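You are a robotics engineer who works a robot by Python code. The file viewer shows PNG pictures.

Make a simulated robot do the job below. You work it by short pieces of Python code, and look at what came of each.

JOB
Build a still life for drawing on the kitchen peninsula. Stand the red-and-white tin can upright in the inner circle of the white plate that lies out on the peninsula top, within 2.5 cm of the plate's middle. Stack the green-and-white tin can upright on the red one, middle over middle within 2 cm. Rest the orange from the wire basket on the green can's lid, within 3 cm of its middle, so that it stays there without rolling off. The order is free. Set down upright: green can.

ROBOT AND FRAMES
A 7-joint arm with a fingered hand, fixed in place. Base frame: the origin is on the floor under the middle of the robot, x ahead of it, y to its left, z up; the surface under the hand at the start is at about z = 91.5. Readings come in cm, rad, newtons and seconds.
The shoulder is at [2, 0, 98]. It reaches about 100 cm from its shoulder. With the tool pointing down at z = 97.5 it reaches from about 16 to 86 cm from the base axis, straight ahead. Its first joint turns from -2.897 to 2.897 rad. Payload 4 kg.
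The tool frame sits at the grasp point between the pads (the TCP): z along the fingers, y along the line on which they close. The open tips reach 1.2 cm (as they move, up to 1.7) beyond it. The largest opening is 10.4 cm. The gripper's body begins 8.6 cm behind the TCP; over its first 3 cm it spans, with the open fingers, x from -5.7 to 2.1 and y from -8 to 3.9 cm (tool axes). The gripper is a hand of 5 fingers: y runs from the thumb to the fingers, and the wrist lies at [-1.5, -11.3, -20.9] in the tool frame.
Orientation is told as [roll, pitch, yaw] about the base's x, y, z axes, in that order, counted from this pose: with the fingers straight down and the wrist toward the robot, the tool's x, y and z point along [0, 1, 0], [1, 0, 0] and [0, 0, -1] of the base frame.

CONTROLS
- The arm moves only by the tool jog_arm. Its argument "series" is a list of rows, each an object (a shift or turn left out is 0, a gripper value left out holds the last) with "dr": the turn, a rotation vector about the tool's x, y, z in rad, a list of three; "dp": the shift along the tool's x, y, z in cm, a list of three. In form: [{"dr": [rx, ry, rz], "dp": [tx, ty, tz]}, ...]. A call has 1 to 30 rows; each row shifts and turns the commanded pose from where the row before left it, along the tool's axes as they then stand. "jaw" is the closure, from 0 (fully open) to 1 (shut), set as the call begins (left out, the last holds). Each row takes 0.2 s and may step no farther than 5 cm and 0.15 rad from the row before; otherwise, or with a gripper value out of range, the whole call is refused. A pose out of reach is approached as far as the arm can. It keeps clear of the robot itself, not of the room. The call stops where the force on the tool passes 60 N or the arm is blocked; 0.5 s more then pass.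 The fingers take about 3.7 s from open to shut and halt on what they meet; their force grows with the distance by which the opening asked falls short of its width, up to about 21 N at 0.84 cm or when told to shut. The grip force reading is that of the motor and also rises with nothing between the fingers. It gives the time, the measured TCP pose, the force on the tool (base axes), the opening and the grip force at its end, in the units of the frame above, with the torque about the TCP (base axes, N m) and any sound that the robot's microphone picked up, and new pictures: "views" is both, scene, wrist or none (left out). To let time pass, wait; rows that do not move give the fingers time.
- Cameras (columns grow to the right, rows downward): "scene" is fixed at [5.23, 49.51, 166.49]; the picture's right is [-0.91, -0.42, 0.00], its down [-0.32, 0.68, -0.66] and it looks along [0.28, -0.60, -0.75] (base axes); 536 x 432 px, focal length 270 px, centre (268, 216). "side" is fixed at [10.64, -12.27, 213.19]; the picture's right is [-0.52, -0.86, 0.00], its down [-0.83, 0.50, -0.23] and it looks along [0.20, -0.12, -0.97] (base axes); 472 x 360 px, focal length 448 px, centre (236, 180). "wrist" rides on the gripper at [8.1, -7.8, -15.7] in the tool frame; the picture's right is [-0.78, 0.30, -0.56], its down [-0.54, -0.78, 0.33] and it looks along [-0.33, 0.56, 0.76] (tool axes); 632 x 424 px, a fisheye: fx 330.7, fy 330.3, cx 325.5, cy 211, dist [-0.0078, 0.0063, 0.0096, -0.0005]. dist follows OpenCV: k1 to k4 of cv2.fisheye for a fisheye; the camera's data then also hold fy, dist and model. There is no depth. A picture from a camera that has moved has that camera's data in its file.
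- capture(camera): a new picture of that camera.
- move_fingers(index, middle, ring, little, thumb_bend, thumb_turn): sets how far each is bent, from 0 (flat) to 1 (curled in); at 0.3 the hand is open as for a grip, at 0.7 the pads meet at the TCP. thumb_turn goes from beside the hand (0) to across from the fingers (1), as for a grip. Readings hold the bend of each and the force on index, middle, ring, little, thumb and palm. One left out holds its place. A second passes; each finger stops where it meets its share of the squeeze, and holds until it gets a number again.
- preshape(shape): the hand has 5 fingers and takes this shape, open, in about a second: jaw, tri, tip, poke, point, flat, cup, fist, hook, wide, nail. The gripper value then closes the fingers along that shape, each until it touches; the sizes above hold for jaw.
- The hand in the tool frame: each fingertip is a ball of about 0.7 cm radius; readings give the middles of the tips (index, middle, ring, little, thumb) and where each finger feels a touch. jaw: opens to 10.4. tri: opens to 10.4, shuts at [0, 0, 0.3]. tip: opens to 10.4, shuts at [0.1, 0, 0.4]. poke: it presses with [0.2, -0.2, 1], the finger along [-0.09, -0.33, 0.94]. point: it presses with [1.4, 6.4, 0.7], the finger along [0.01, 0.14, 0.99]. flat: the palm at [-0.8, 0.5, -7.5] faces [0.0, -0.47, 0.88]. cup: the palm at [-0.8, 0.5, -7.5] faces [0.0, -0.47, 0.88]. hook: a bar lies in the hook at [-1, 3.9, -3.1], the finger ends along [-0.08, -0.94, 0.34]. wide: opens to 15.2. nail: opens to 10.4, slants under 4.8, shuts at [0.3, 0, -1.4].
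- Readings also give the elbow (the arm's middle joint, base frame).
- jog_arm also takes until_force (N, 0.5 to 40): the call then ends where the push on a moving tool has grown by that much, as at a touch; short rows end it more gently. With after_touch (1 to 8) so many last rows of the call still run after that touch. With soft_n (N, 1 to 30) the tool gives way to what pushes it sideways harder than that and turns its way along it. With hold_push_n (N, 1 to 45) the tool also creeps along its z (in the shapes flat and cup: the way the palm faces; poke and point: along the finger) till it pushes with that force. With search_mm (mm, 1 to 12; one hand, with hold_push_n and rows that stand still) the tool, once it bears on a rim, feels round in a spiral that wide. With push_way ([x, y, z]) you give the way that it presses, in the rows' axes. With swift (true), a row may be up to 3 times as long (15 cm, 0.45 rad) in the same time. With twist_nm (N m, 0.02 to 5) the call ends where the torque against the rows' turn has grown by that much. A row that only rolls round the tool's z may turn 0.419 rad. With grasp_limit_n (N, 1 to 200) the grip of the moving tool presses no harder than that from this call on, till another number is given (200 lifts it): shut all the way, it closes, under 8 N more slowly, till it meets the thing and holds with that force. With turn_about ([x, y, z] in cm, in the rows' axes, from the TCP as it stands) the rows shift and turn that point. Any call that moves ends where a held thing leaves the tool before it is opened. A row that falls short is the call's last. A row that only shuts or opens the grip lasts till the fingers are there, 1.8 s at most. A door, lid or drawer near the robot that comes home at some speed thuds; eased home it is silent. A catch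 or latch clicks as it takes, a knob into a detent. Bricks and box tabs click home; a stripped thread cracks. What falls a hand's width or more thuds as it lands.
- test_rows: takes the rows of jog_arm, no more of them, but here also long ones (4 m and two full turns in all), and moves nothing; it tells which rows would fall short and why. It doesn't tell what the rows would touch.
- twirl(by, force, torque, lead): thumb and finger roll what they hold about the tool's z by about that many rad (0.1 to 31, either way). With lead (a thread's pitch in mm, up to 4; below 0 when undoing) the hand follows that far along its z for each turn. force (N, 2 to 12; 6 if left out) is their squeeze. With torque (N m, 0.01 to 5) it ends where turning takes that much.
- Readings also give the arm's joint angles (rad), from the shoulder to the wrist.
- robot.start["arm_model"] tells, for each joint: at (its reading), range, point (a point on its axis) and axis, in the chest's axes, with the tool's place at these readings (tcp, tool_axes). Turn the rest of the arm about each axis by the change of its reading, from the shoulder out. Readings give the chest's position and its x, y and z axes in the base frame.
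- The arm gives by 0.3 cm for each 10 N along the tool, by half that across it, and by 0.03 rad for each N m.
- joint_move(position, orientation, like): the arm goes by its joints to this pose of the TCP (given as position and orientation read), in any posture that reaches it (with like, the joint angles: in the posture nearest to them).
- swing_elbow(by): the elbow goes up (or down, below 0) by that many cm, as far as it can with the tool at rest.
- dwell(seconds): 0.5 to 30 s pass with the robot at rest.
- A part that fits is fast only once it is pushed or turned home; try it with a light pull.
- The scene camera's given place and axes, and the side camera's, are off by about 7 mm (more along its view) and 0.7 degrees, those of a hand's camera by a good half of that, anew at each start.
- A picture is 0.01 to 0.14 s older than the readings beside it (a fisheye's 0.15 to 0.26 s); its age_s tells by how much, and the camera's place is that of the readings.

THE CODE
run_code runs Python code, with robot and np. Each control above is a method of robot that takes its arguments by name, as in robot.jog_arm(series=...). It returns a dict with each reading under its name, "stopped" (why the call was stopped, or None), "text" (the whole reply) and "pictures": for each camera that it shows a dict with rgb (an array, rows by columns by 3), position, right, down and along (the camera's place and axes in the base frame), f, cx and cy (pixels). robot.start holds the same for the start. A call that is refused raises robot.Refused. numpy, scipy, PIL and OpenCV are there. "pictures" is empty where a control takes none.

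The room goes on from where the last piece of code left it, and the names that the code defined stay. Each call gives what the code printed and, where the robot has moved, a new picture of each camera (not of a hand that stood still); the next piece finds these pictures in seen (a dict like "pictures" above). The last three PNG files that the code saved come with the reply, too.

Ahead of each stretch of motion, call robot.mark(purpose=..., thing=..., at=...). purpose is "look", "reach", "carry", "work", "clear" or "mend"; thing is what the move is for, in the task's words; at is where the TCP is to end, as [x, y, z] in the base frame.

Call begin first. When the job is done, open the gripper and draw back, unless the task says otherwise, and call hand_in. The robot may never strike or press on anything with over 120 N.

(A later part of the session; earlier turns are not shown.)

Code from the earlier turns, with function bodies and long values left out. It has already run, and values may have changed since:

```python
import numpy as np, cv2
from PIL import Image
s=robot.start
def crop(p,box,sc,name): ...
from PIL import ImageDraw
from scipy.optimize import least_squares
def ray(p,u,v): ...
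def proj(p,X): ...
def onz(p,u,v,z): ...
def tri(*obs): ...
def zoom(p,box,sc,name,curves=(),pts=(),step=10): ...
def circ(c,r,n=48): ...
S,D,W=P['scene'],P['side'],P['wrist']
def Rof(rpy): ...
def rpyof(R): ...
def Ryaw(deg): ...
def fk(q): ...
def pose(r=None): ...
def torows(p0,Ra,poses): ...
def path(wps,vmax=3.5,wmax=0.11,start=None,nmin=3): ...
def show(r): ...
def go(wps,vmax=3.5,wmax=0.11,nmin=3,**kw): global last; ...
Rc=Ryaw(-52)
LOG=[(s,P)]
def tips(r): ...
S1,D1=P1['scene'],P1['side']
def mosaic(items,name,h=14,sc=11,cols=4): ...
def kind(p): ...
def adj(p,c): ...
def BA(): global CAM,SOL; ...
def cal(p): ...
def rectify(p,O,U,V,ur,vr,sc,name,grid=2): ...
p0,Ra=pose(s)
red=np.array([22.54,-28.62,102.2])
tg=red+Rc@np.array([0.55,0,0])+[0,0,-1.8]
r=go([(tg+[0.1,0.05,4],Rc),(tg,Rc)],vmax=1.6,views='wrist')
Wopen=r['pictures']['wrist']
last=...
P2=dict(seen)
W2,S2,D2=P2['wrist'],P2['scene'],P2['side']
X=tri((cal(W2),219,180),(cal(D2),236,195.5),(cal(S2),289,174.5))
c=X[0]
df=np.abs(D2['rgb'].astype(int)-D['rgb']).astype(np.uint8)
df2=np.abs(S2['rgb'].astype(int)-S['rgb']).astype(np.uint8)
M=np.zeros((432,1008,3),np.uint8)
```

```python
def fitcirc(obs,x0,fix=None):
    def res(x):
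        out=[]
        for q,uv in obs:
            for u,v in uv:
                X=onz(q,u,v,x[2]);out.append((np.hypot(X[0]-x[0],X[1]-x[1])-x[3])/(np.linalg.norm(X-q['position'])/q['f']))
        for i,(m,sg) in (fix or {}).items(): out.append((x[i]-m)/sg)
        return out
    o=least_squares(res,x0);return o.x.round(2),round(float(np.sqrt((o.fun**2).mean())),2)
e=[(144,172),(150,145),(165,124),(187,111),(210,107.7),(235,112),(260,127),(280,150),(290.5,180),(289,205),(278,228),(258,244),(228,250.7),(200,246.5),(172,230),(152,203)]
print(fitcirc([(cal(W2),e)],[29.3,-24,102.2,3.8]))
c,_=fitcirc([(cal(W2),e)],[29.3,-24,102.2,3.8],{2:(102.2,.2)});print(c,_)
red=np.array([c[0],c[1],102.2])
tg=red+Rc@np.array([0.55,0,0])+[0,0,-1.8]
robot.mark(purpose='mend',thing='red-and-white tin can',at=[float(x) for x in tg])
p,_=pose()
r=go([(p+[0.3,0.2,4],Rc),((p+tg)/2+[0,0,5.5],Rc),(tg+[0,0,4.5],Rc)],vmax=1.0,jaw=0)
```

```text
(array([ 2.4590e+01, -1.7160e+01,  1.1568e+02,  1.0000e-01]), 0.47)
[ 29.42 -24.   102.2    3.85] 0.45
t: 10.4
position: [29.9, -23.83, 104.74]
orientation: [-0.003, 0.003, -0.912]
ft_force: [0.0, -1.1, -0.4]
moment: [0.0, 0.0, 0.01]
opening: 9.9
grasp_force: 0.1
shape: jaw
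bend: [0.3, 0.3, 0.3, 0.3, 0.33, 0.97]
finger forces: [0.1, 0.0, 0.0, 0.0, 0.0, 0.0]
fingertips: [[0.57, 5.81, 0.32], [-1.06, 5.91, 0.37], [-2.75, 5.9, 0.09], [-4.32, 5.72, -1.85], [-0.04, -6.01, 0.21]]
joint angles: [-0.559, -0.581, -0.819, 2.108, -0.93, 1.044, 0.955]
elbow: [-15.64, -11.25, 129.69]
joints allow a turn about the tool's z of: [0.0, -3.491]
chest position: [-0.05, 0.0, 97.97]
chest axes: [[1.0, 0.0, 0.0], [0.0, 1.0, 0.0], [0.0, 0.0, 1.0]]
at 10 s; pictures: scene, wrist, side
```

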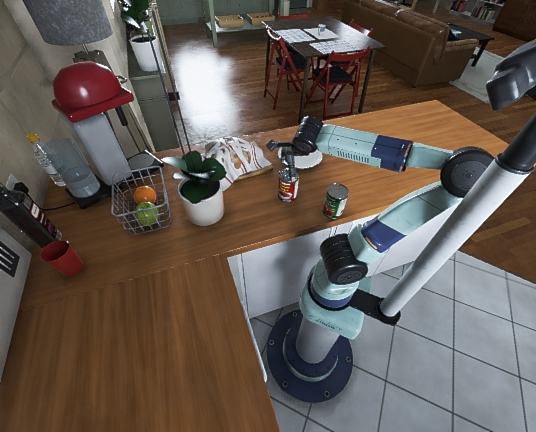

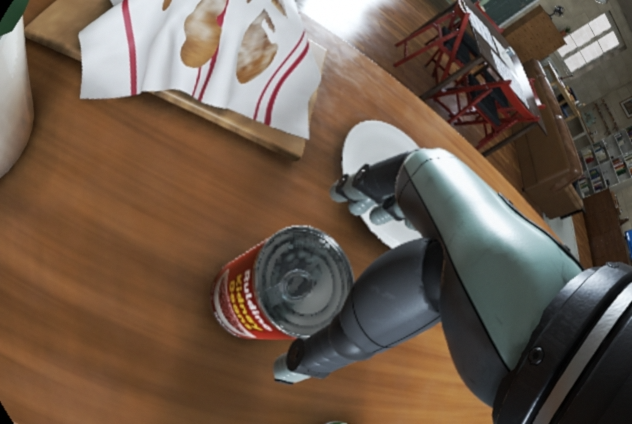

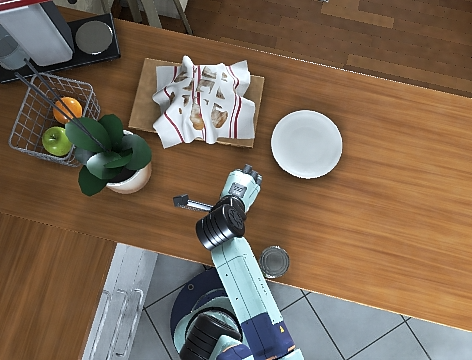

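```python
P3=dict(seen);LOG.append((last,P3));W3=P3['wrist']
zoom(cal(W3),(195,160,420,400),5,'a.png',curves=[circ(red,3.8),circ([red[0],red[1],91.7],3.8)])
```

```text
at 10 s; pictures: a.png
```

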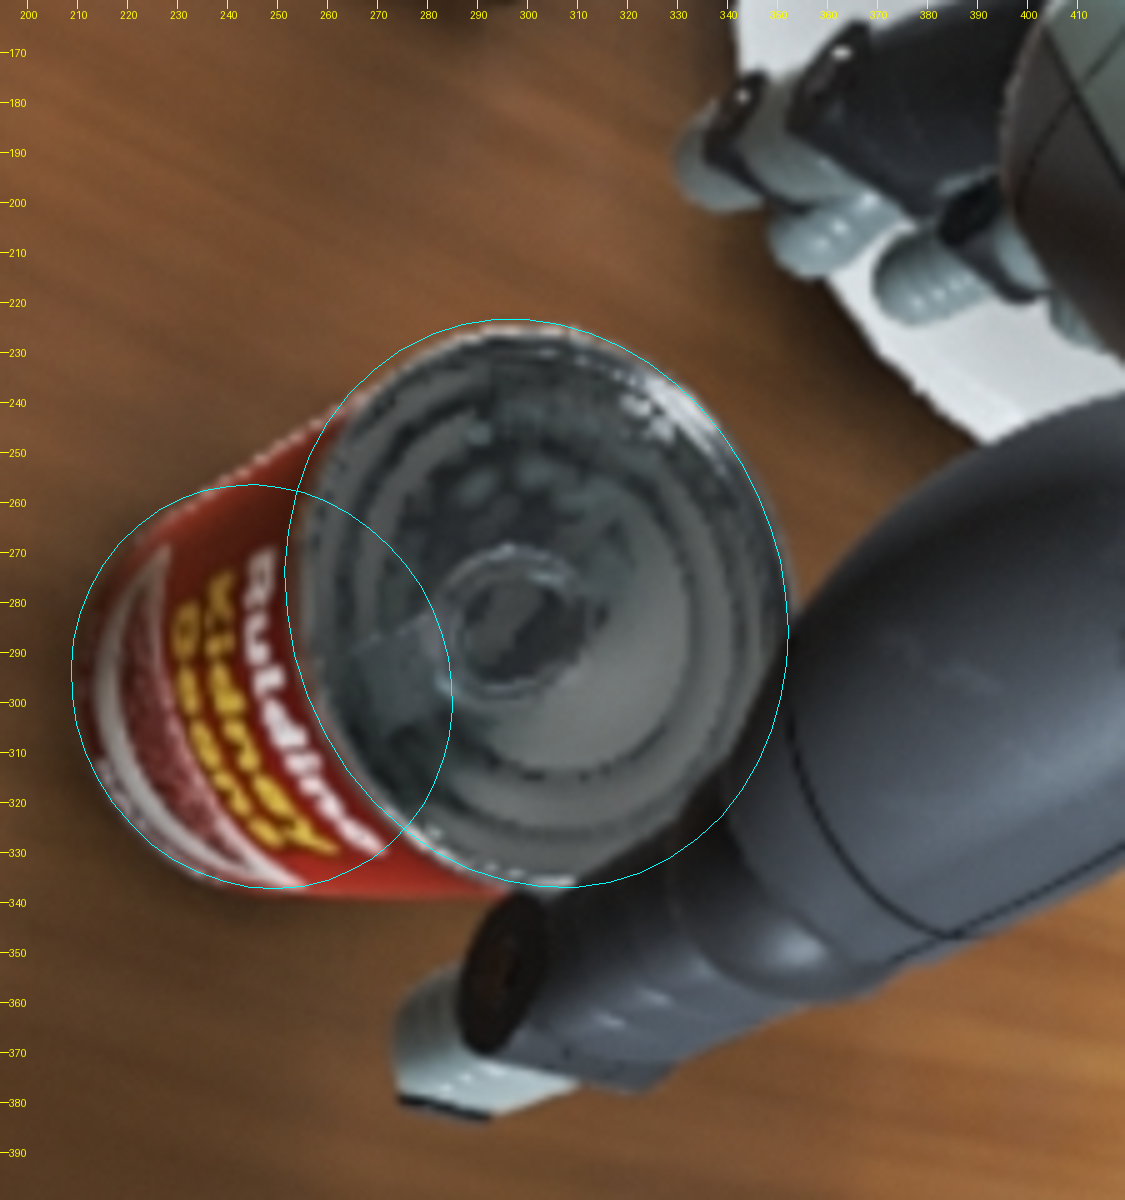

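```python
red=np.array([29.33,-24.03,102.25])
tg=red+Rc@np.array([0.55,0,0])+[0,0,-1.85]
robot.mark(purpose='reach',thing='red-and-white tin can',at=[float(x) for x in tg])
r=go([(tg,Rc)],vmax=1.4,views='wrist')
zoom(cal(r['pictures']['wrist']),(195,160,420,400),4,'a.png',curves=[circ(red,3.8),circ([red[0],red[1],91.7],3.8)])
print(tg)
```

```text
t: 11.9
position: [29.77, -23.45, 100.57]
orientation: [0.005, 0.001, -0.909]
ft_force: [0.0, 0.3, -0.2]
moment: [0.02, 0.02, 0.02]
opening: 9.9
grasp_force: 0.0
shape: jaw
bend: [0.3, 0.3, 0.3, 0.3, 0.33, 0.97]
finger forces: [0.1, 0.0, 0.1, 0.0, 0.0, 0.0]
fingertips: [[0.57, 5.81, 0.32], [-1.06, 5.91, 0.37], [-2.75, 5.9, 0.09], [-4.32, 5.72, -1.85], [-0.04, -6.01, 0.21]]
joint angles: [-0.555, -0.557, -0.874, 2.204, -0.981, 0.923, 1.023]
elbow: [-14.88, -10.81, 130.35]
joints allow a turn about the tool's z of: [0.0, -3.84]
chest position: [-0.05, 0.01, 97.97]
chest axes: [[1.0, 0.0, 0.0], [0.0, 1.0, -0.0001], [0.0, 0.0001, 1.0]]
[ 29.76340591 -23.69138619 100.4       ]
at 12 s; pictures: scene, wrist, side, a.png
```

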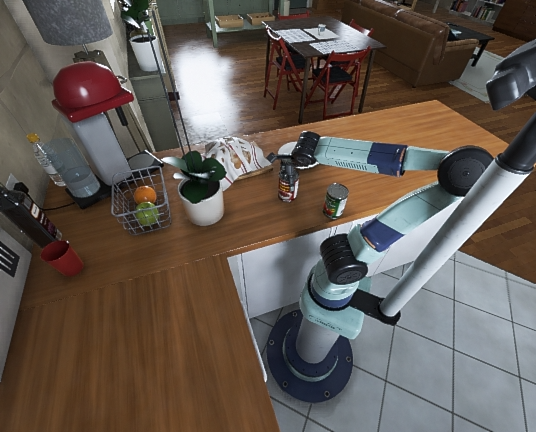

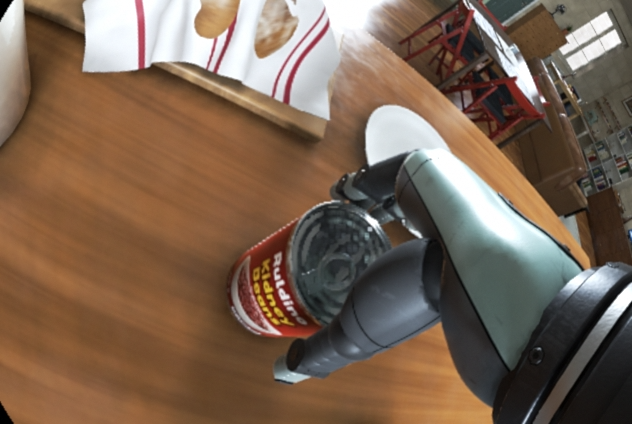

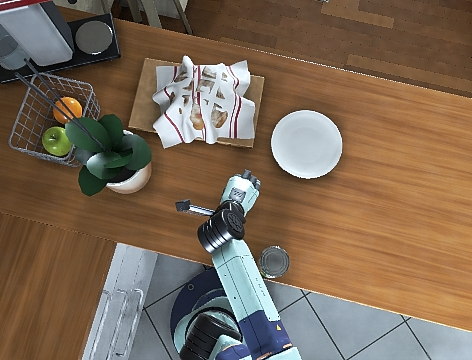

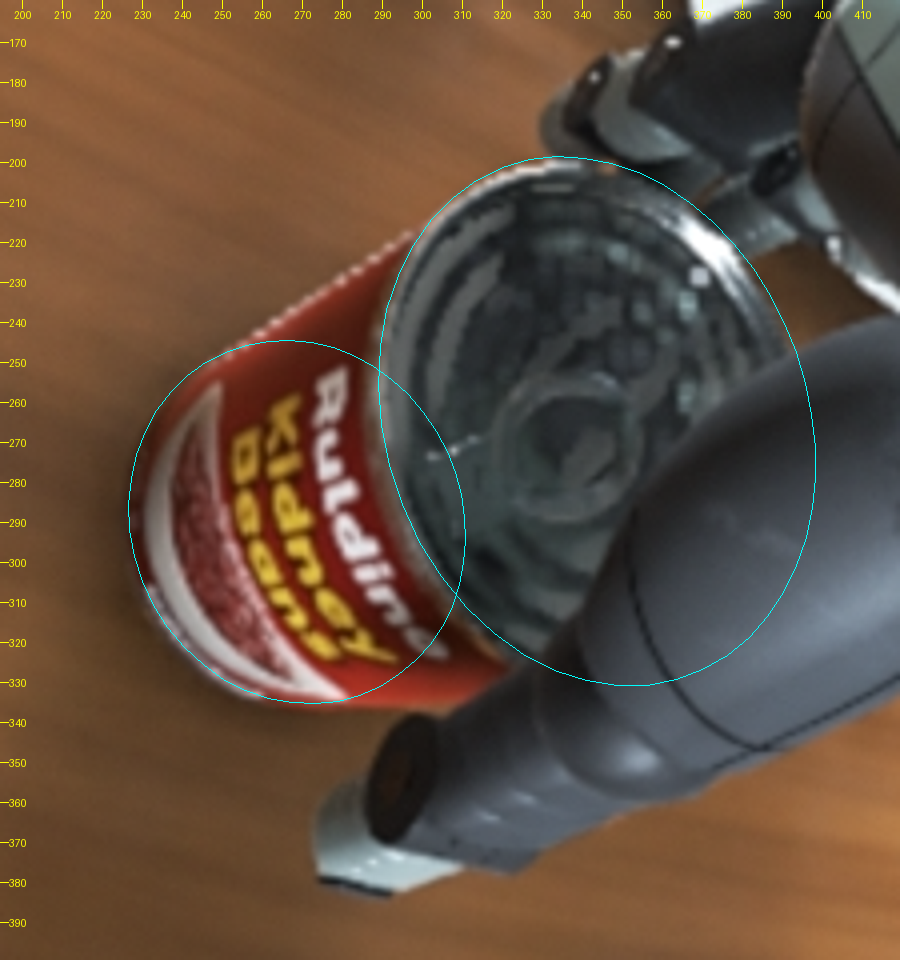

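```python
last=robot.move_fingers(index=.7,middle=.7,ring=.7,thumb_bend=.7);print(last['text'])
w=robot.capture(camera='wrist')['pictures']['wrist']
zoom(cal(w),(195,160,420,400),4,'a.png',curves=[circ(red,3.8),circ([red[0],red[1],91.7],3.8)])
```

```text
t: 13.2
position: [29.83, -23.47, 100.73]
orientation: [0.007, 0.0, -0.909]
ft_force: [1.2, -2.0, 2.2]
mean force: [0.12, -0.21, 0.97]
moment: [-0.07, -0.04, 0.02]
opening: 7.18
grasp_force: 22.3
shape: fingers
bend: [0.37, 0.41, 0.49, 0.3, 0.36, 0.97]
finger forces: [15.3, 2.4, 5.8, 0.0, 21.8, 0.0]
fingertips: [[1.23, 4.6, 0.57], [-1.37, 4.23, 0.86], [-3.14, 3.37, 0.39], [-4.4, 5.71, -1.93], [0.31, -4.06, 0.56]]
touch: [[1.0, 3.49, -1.8], [-1.21, 3.64, 0.89], [-2.91, 2.92, 0.38], -, [0.19, -3.65, -1.81]]
joint angles: [-0.557, -0.557, -0.874, 2.203, -0.981, 0.925, 1.021]
elbow: [-14.95, -10.48, 130.1]
chest position: [-0.05, 0.0, 97.97]
chest axes: [[1.0, 0.0, 0.0], [0.0, 1.0, 0.0], [0.0, 0.0, 1.0]]
at 13 s; pictures: scene, wrist, side, a.png
```

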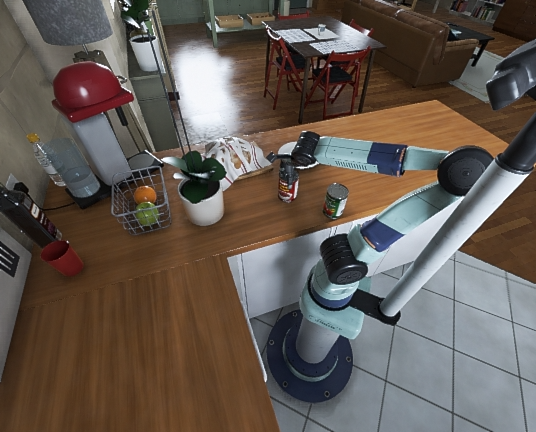

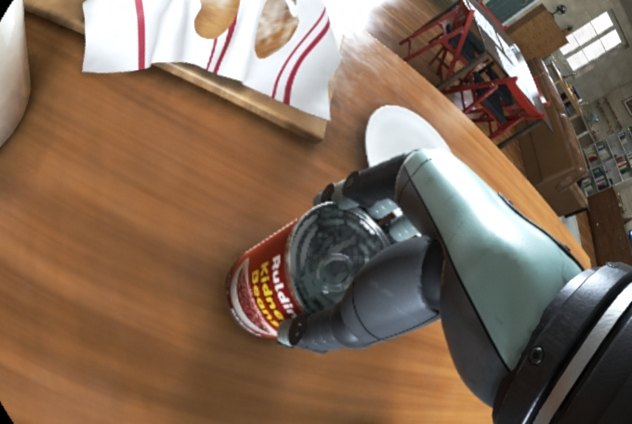

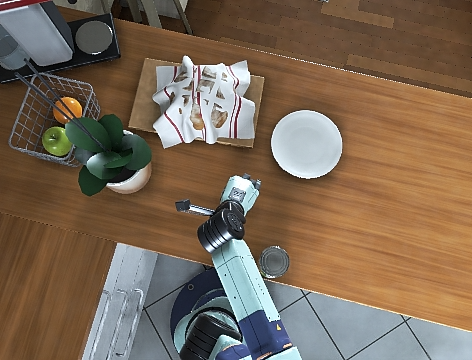

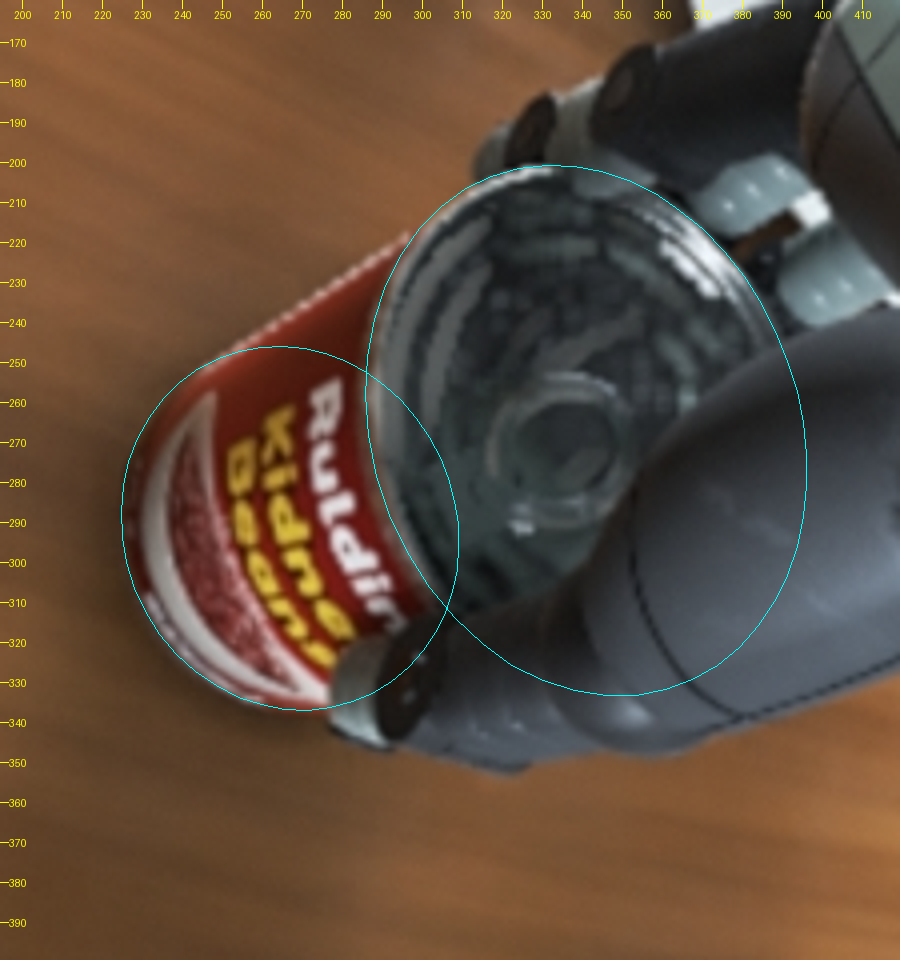

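```python
plate=np.array([33.36,-49.69,93.5])
pg,Rg=pose(); red_in=Rg.T@(np.array([red[0],red[1],102.45])-pg); print(red_in)
robot.mark(purpose='carry',thing='red-and-white tin can',at=[33.8,-49.2,101.3])
r=go([(pg+[0.1,-0.5,3.5],Rg)],vmax=1.5,views='wrist')
p,R=pose();c=p+R@red_in
zoom(cal(r['pictures']['wrist']),(195,160,420,400),4,'a.png',curves=[circ(c,3.8),circ(c-[0,0,10.7],3.8)])
```

```text
[-0.72652637  0.1345107  -1.72512791]
t: 14.7
position: [29.97, -24.04, 104.11]
orientation: [0.007, 0.001, -0.909]
ft_force: [-0.1, -1.6, -5.0]
moment: [-0.01, 0.0, -0.02]
opening: 7.16
grasp_force: 24.1
shape: fingers
bend: [0.38, 0.42, 0.49, 0.3, 0.35, 0.97]
finger forces: [16.8, 2.5, 4.9, 0.1, 24.7, 0.0]
fingertips: [[1.29, 4.36, 0.71], [-1.44, 4.04, 1.05], [-3.17, 3.14, 0.42], [-4.4, 5.71, -1.93], [0.38, -4.16, 0.45]]
touch: [[0.99, 3.45, -1.67], [-1.33, 3.65, 1.01], [-2.97, 2.76, 0.36], -, [0.25, -3.66, -1.85]]
joint angles: [-0.553, -0.571, -0.838, 2.119, -0.93, 1.007, 0.953]
elbow: [-15.54, -10.74, 130.05]
joints allow a turn about the tool's z of: [0.0, -3.491]
chest position: [-0.05, 0.0, 97.97]
chest axes: [[1.0, 0.0, -0.0001], [0.0, 1.0, 0.0], [0.0001, 0.0, 1.0]]
at 15 s; pictures: scene, wrist, side, a.png
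```

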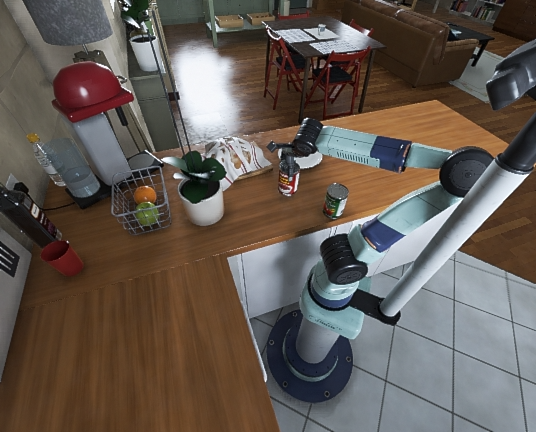

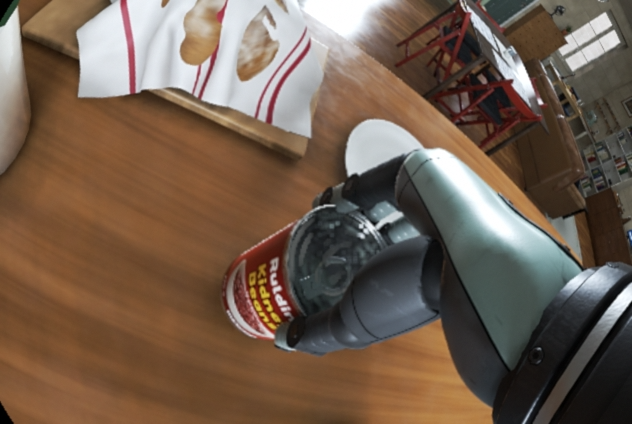

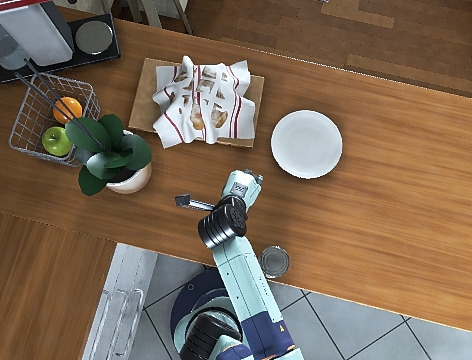

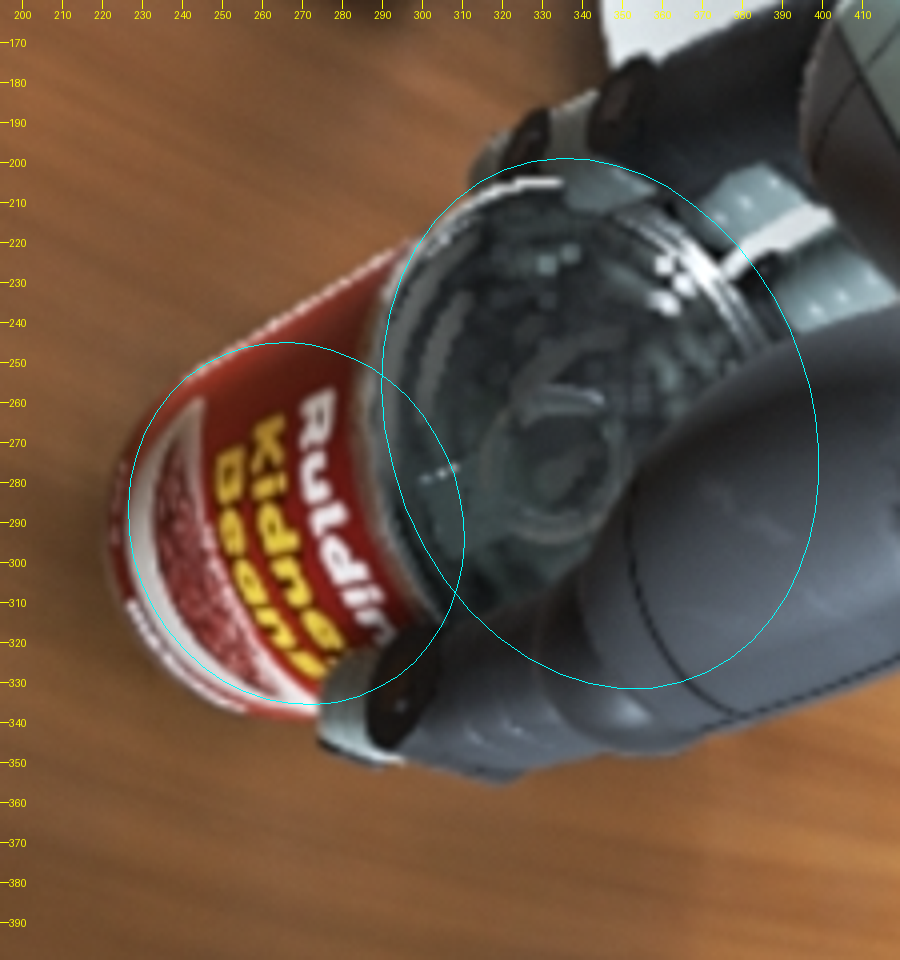

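```python
red_in=np.array([-0.55,-0.2,-1.7])
p,R=pose()
tg=np.array([plate[0],plate[1],0])-R@red_in; tg[2]=103.0
robot.mark(purpose='carry',thing='red-and-white tin can',at=[float(tg[0]),float(tg[1]),101.2])
a=p+(tg-p)*0.3;a[2]=106.3;b=p+(tg-p)*0.85;b[2]=105.8
r=go([(a,R),(b,R),(tg,R)],vmax=2.8,views='wrist')
p,R=pose();c=p+R@red_in
zoom(cal(r['pictures']['wrist']),(130,150,420,424),4,'a.png',curves=[circ(c,3.8),circ(c-[0,0,10.7],3.8),circ(plate,10.12),circ([plate[0],plate[1],92.2],5.2)],step=20)
```

```text
t: 17.6
position: [34.02, -49.59, 102.76]
orientation: [0.007, 0.003, -0.909]
ft_force: [0.1, -0.3, -5.0]
moment: [0.0, -0.01, 0.03]
opening: 7.16
grasp_force: 24.6
shape: fingers
bend: [0.38, 0.42, 0.5, 0.3, 0.35, 0.97]
finger forces: [16.5, 2.5, 4.9, 0.0, 24.4, 0.0]
fingertips: [[1.29, 4.36, 0.71], [-1.44, 4.04, 1.05], [-3.17, 3.14, 0.42], [-4.4, 5.71, -1.93], [0.38, -4.16, 0.45]]
touch: [[1.08, 3.39, -1.72], [-1.31, 3.6, 1.06], [-2.91, 2.8, 0.43], -, [0.28, -3.72, -1.76]]
joint angles: [-1.182, -0.735, -1.691, 1.546, -1.031, 0.927, 0.525]
elbow: [-7.87, -23.4, 126.16]
joints allow a turn about the tool's z of: [2.094, -1.92]
chest position: [-0.05, -0.01, 97.97]
chest axes: [[1.0, 0.0, -0.0001], [0.0, 1.0, 0.0001], [0.0001, -0.0001, 1.0]]
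at 18 s; pictures: scene, wrist, side, a.png
```

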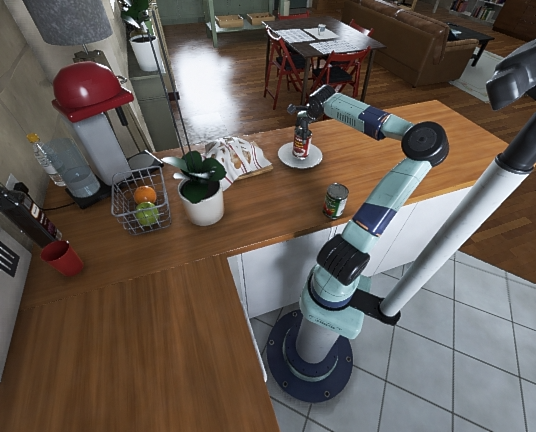

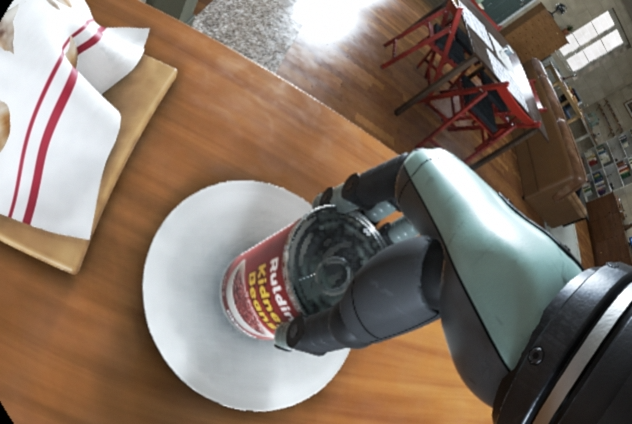

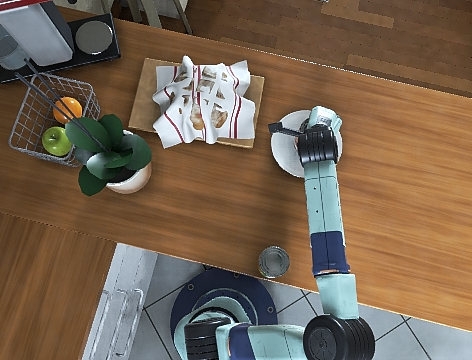

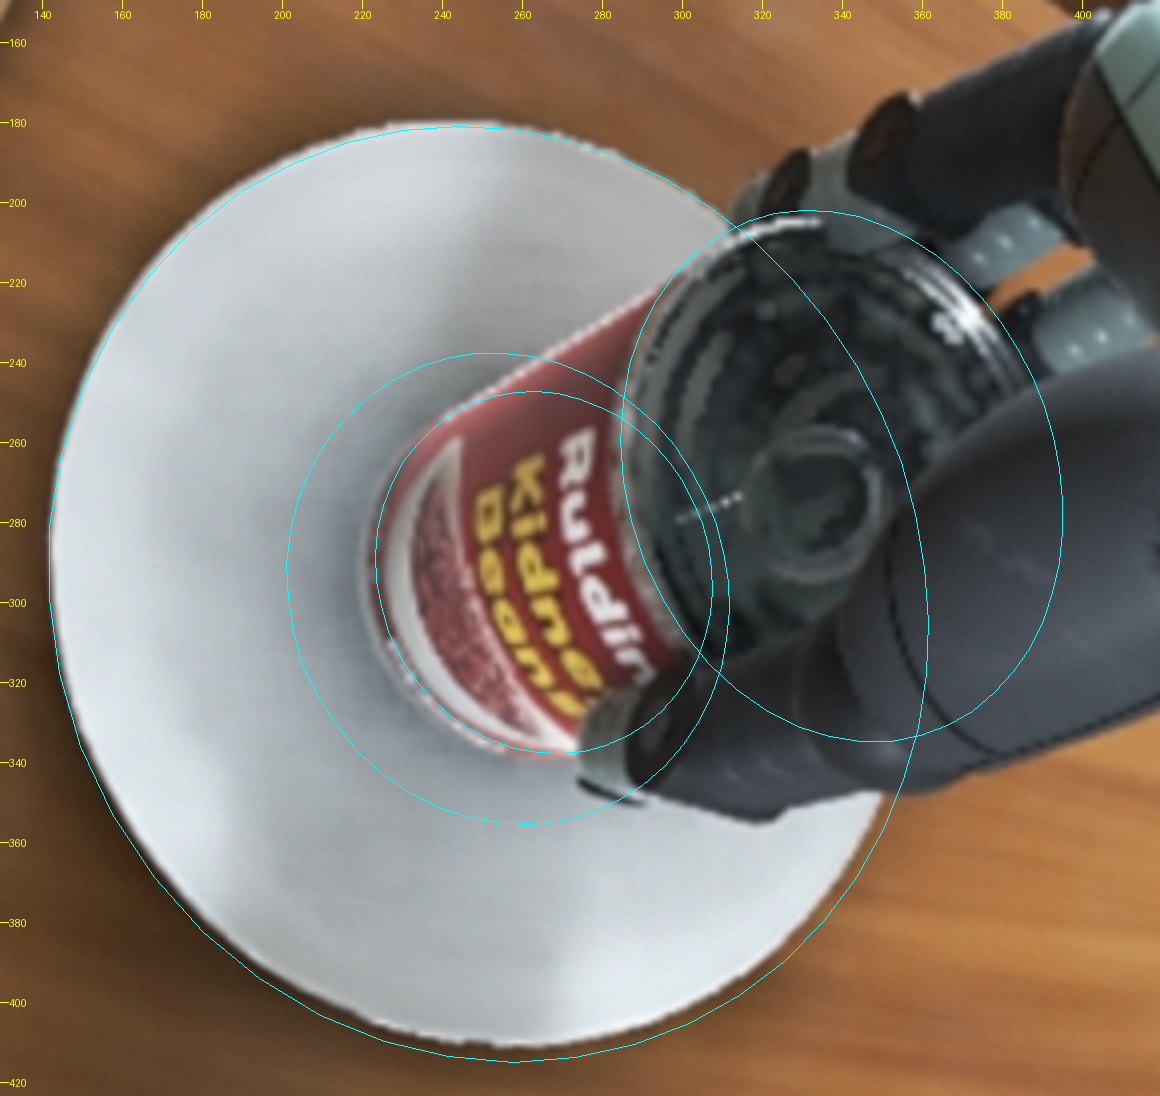

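```python
LOG.append((last,dict(seen)));W4=seen['wrist']
def lower(dist,step,F,lat=(0,0),**kw):
    global last
    p,R=pose();n=int(round(dist/step));m=min(4,n)
    rows=[{'dp':[float(x) for x in R.T@np.array([lat[0]/m*(i<m),lat[1]/m*(i<m),-step])]} for i in range(n)]
    last=robot.jog_arm(series=rows,until_force=F,**kw);print(last['text']);return last
r=lower(2.6,0.2,4)
```

```text
t: 20.1
position: [33.89, -49.51, 101.39]
orientation: [0.005, 0.001, -0.909]
ft_force: [0.6, -0.3, -2.3]
moment: [-0.03, 0.02, 0.01]
opening: 7.15
grasp_force: 24.0
shape: fingers
bend: [0.38, 0.42, 0.5, 0.3, 0.35, 0.97]
finger forces: [16.5, 2.6, 5.0, 0.0, 24.4, 0.0]
fingertips: [[1.29, 4.36, 0.71], [-1.44, 4.04, 1.05], [-3.17, 3.14, 0.42], [-4.4, 5.71, -1.93], [0.38, -4.16, 0.45]]
touch: [[1.01, 3.45, -1.76], [-1.34, 3.6, 1.0], [-2.9, 2.79, 0.4], -, [0.28, -3.72, -1.82]]
joint angles: [-1.185, -0.738, -1.714, 1.574, -1.051, 0.895, 0.546]
elbow: [-7.95, -23.77, 126.22]
joints allow a turn about the tool's z of: [2.094, -2.094]
chest position: [-0.05, 0.0, 97.97]
chest axes: [[1.0, 0.0, 0.0], [0.0, 1.0, 0.0], [0.0, 0.0, 1.0]]
stopped in row 10: the force on the tool changed by as much as was asked; the commanded pose now lies on the row's line, as far along as the tool got
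at 20 s; pictures: scene, wrist, side
```

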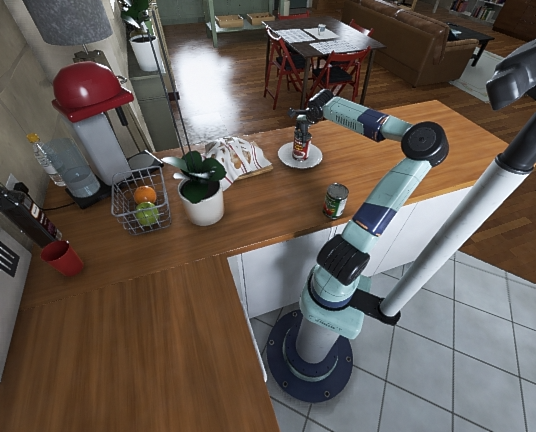

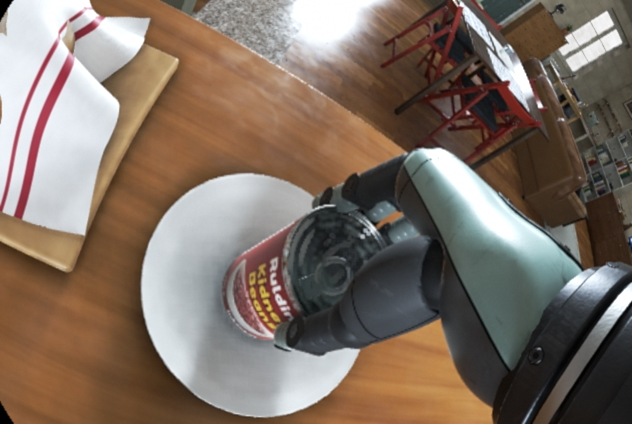

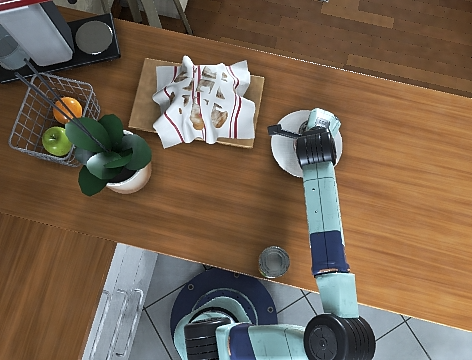

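```python
p,R=pose()
robot.mark(purpose='clear',thing='red-and-white tin can',at=[float(x) for x in p])
last=robot.jog_arm(series=[{'dp':[0,0,0]}],jaw=0);print(last['text'])
grn=np.array([10.5,-23.5,102.4]);Rc2=Ryaw(-60)
if last['opening']>9.5 and max(last['finger forces'])<1:
    p,R=pose()
    tg=grn+Rc2@np.array([0.6,0,0])+[0,0,3]
    robot.mark(purpose='reach',thing='green-and-white tin can',at=[float(x) for x in tg])
    b=p+(tg-p)*0.88;b[2]=108.3;a=p+(tg-p)*0.2;a[2]=108.8
    r=go([(p+[0,0,4],R),(a,Ryaw(-53.5)),(b,Ryaw(-59.5)),(tg,Rc2)],vmax=3.2,views='wrist')
    zoom(cal(r['pictures']['wrist']),(195,160,420,400),5,'a.png',curves=[circ(grn,3.8),circ([grn[0],grn[1],91.7],3.8)])
```

```text
t: 20.9
position: [33.91, -49.49, 101.37]
orientation: [0.005, 0.0, -0.909]
ft_force: [0.4, 1.1, -0.5]
mean force: [0.3, 0.46, -2.02]
moment: [-0.03, -0.02, -0.04]
opening: 9.72
grasp_force: 0.1
shape: jaw
bend: [0.37, 0.41, 0.47, 0.31, 0.34, 0.96]
finger forces: [1.0, 0.2, 0.0, 0.0, 1.2, 0.1]
fingertips: [[1.29, 4.47, 0.72], [-1.43, 4.23, 1.01], [-3.1, 3.48, 0.46], [-4.39, 5.65, -1.83], [0.44, -4.76, 0.58]]
touch: [[0.92, 3.32, -1.68], -, -, -, [0.27, -3.58, -1.72]]
joint angles: [-1.185, -0.738, -1.714, 1.574, -1.051, 0.894, 0.546]
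elbow: [-7.95, -23.77, 126.22]
joints allow a turn about the tool's z of: [2.094, -2.094]
chest position: [-0.05, 0.0, 97.97]
chest axes: [[1.0, 0.0, 0.0], [0.0, 1.0, 0.0], [0.0, 0.0, 1.0]]
at 21 s; pictures: scene, wrist, side
```

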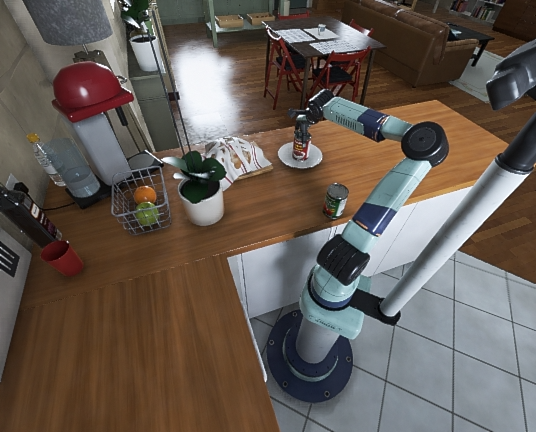

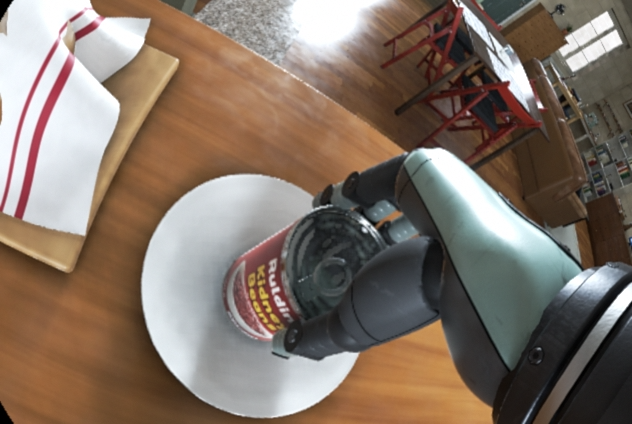

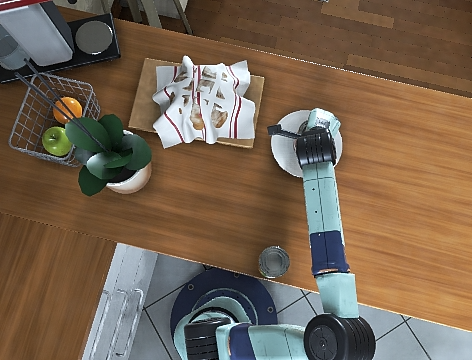

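```python
r=robot.capture(camera='wrist');print(r['text'])
zoom(cal(r['pictures']['wrist']),(195,160,420,400),4,'a.png',pts=tips(last))
```

```text
taken
at 23 s; pictures: a.png
```

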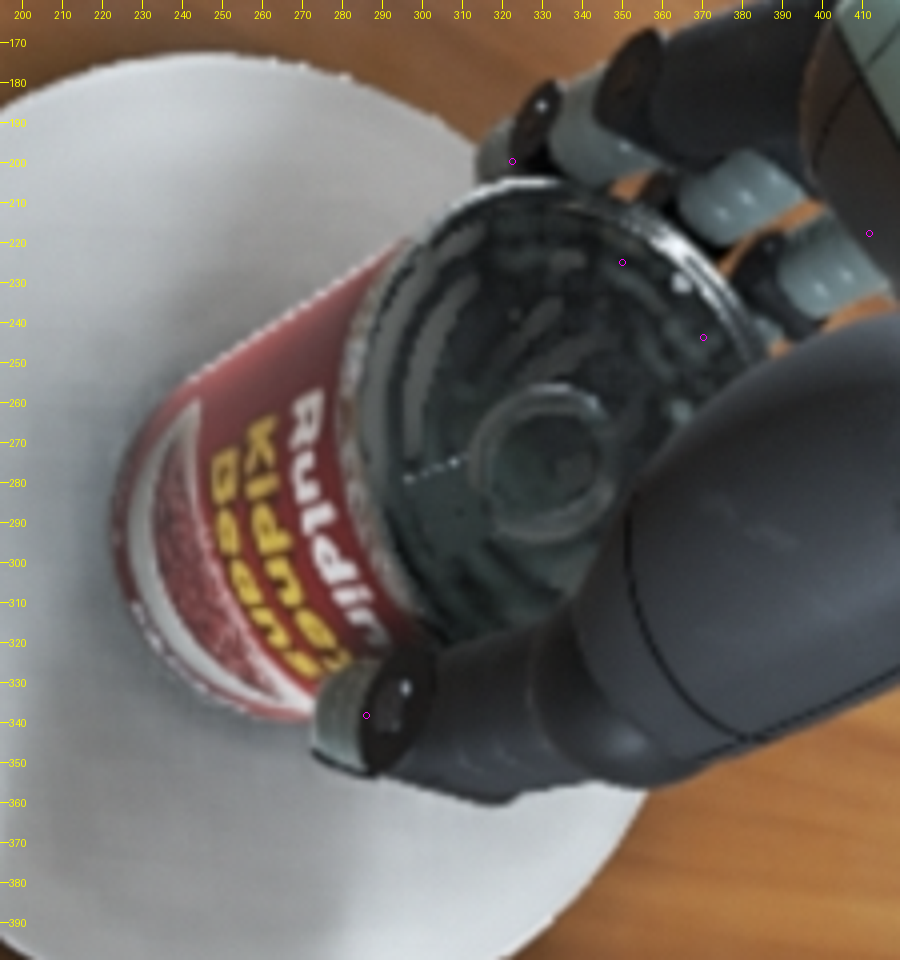

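```python
last=robot.jog_arm(series=[{'dp':[0,0,0]}]*3,jaw=0);print(last['text'])
```

```text
t: 25.6
position: [33.88, -49.5, 101.38]
orientation: [0.005, 0.001, -0.909]
ft_force: [-0.1, 1.7, 0.0]
mean force: [-0.44, 0.79, -0.37]
moment: [-0.03, 0.01, 0.02]
opening: 9.29
grasp_force: 0.2
shape: jaw
bend: [0.37, 0.4, 0.47, 0.31, 0.37, 0.96]
finger forces: [0.0, 0.0, 0.0, 0.1, 0.8, 0.0]
fingertips: [[1.33, 4.71, 0.65], [-1.32, 4.33, 0.96], [-3.13, 3.6, 0.38], [-4.39, 5.65, -1.83], [0.57, -4.41, 0.4]]
touch: [-, -, -, -, [0.12, -3.71, -1.72]]
joint angles: [-1.185, -0.738, -1.714, 1.574, -1.049, 0.895, 0.546]
elbow: [-7.95, -23.77, 126.22]
joints allow a turn about the tool's z of: [2.094, -2.094]
chest position: [-0.05, 0.0, 97.97]
chest axes: [[1.0, 0.0, 0.0], [0.0, 1.0, 0.0], [0.0, 0.0, 1.0]]
at 26 s; pictures: scene, wrist, side
```

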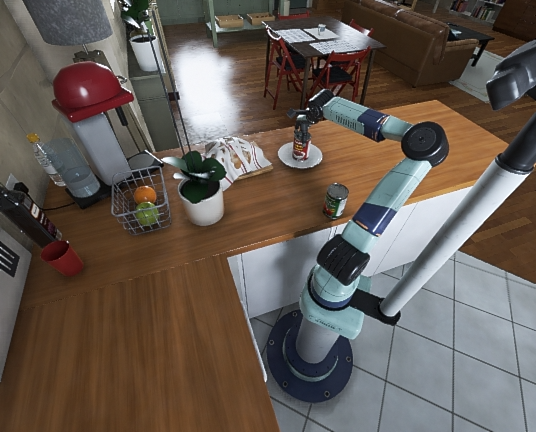

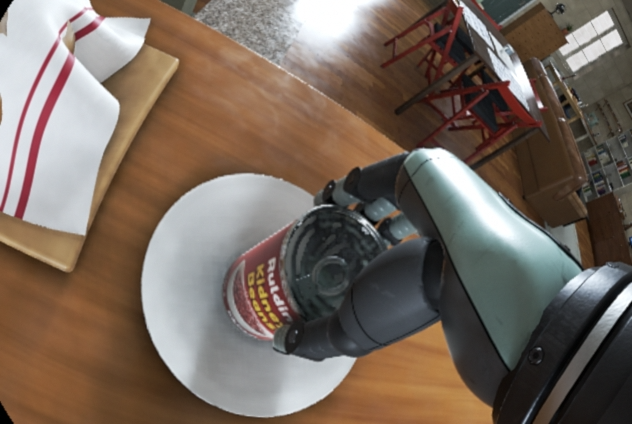

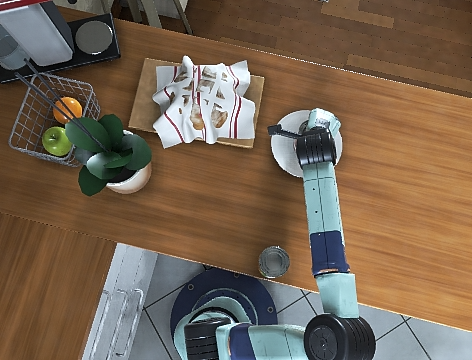

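```python
last=robot.move_fingers(index=.3,middle=.3,ring=.3,thumb_bend=.28);print(last['text'])
```

```text
t: 28.6
position: [33.88, -49.52, 101.39]
orientation: [0.005, 0.001, -0.909]
ft_force: [-0.3, -0.2, -0.8]
mean force: [-0.44, 0.59, 0.5]
moment: [-0.02, 0.01, 0.0]
opening: 10.51
grasp_force: 0.1
shape: fingers
bend: [0.3, 0.3, 0.31, 0.31, 0.33, 0.97]
finger forces: [0.0, 0.0, 0.0, 0.1, 0.0, 0.0]
fingertips: [[0.59, 5.88, 0.26], [-1.04, 5.87, 0.34], [-2.73, 5.88, -0.02], [-4.4, 5.62, -1.85], [0.17, -6.11, 0.12]]
joint angles: [-1.185, -0.74, -1.714, 1.573, -1.049, 0.895, 0.546]
elbow: [-7.95, -23.77, 126.22]
chest position: [-0.05, 0.0, 97.97]
chest axes: [[1.0, 0.0, 0.0], [0.0, 1.0, 0.0], [0.0, 0.0, 1.0]]
at 29 s; pictures: scene, wrist, side
```

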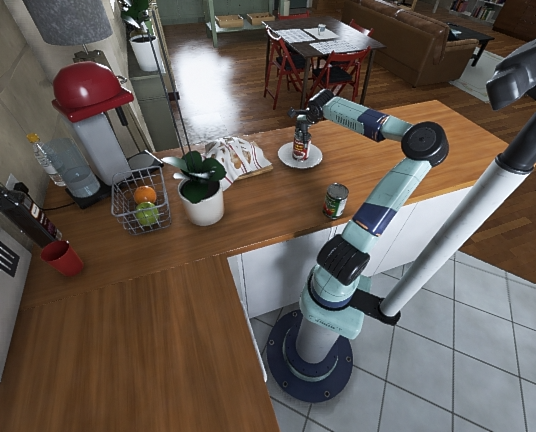

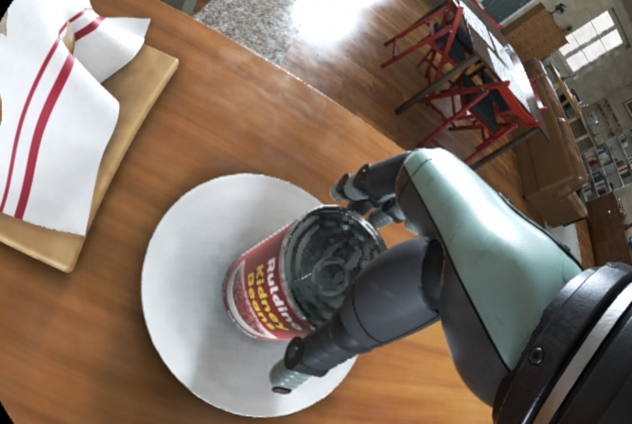

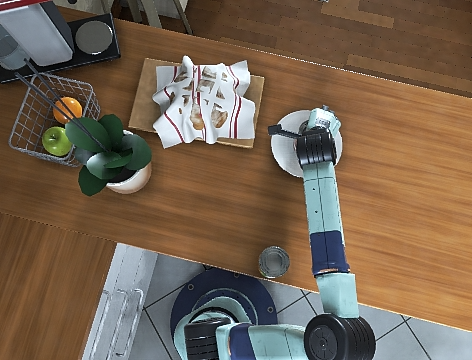

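```python
LOG.append((last,dict(seen)));W5=seen['wrist']
p,R=pose()
tg=grn+Rc2@np.array([0.65,0,0])+[0,0,3]
robot.mark(purpose='reach',thing='green-and-white tin can',at=[float(x) for x in tg])
b=p+(tg-p)*0.88;b[2]=108.3;a=p+(tg-p)*0.2;a[2]=108.8
r=go([(p+[0,0,4],R),(a,Ryaw(-53.5)),(b,Ryaw(-59.5)),(tg,Rc2)],vmax=3.2,views='wrist')
zoom(cal(r['pictures']['wrist']),(195,160,420,400),5,'a.png',curves=[circ(grn,3.8),circ([grn[0],grn[1],91.7],3.8)]);print(tg)
```

```text
t: 32.7
position: [11.07, -23.14, 105.24]
orientation: [-0.001, -0.002, -1.043]
ft_force: [0.2, 0.3, 0.1]
moment: [0.0, 0.04, 0.02]
opening: 10.52
grasp_force: 0.0
shape: fingers
bend: [0.3, 0.3, 0.3, 0.31, 0.23, 0.98]
finger forces: [0.0, 0.1, 0.1, 0.0, 0.0, 0.0]
fingertips: [[0.59, 5.88, 0.26], [-1.04, 5.87, 0.34], [-2.73, 5.88, -0.02], [-4.4, 5.62, -1.85], [0.17, -6.11, 0.12]]
joint angles: [-0.44, -1.237, -0.496, 2.285, -1.079, 1.641, 0.934]
elbow: [-30.58, -15.38, 110.69]
joints allow a turn about the tool's z of: [0.0, -2.793]
chest position: [-0.05, 0.0, 97.97]
chest axes: [[1.0, 0.0, 0.0], [0.0, 1.0, 0.0], [0.0, 0.0, 1.0]]
[ 11.06291651 -23.175      105.4       ]
at 33 s; pictures: scene, wrist, side, a.png
```

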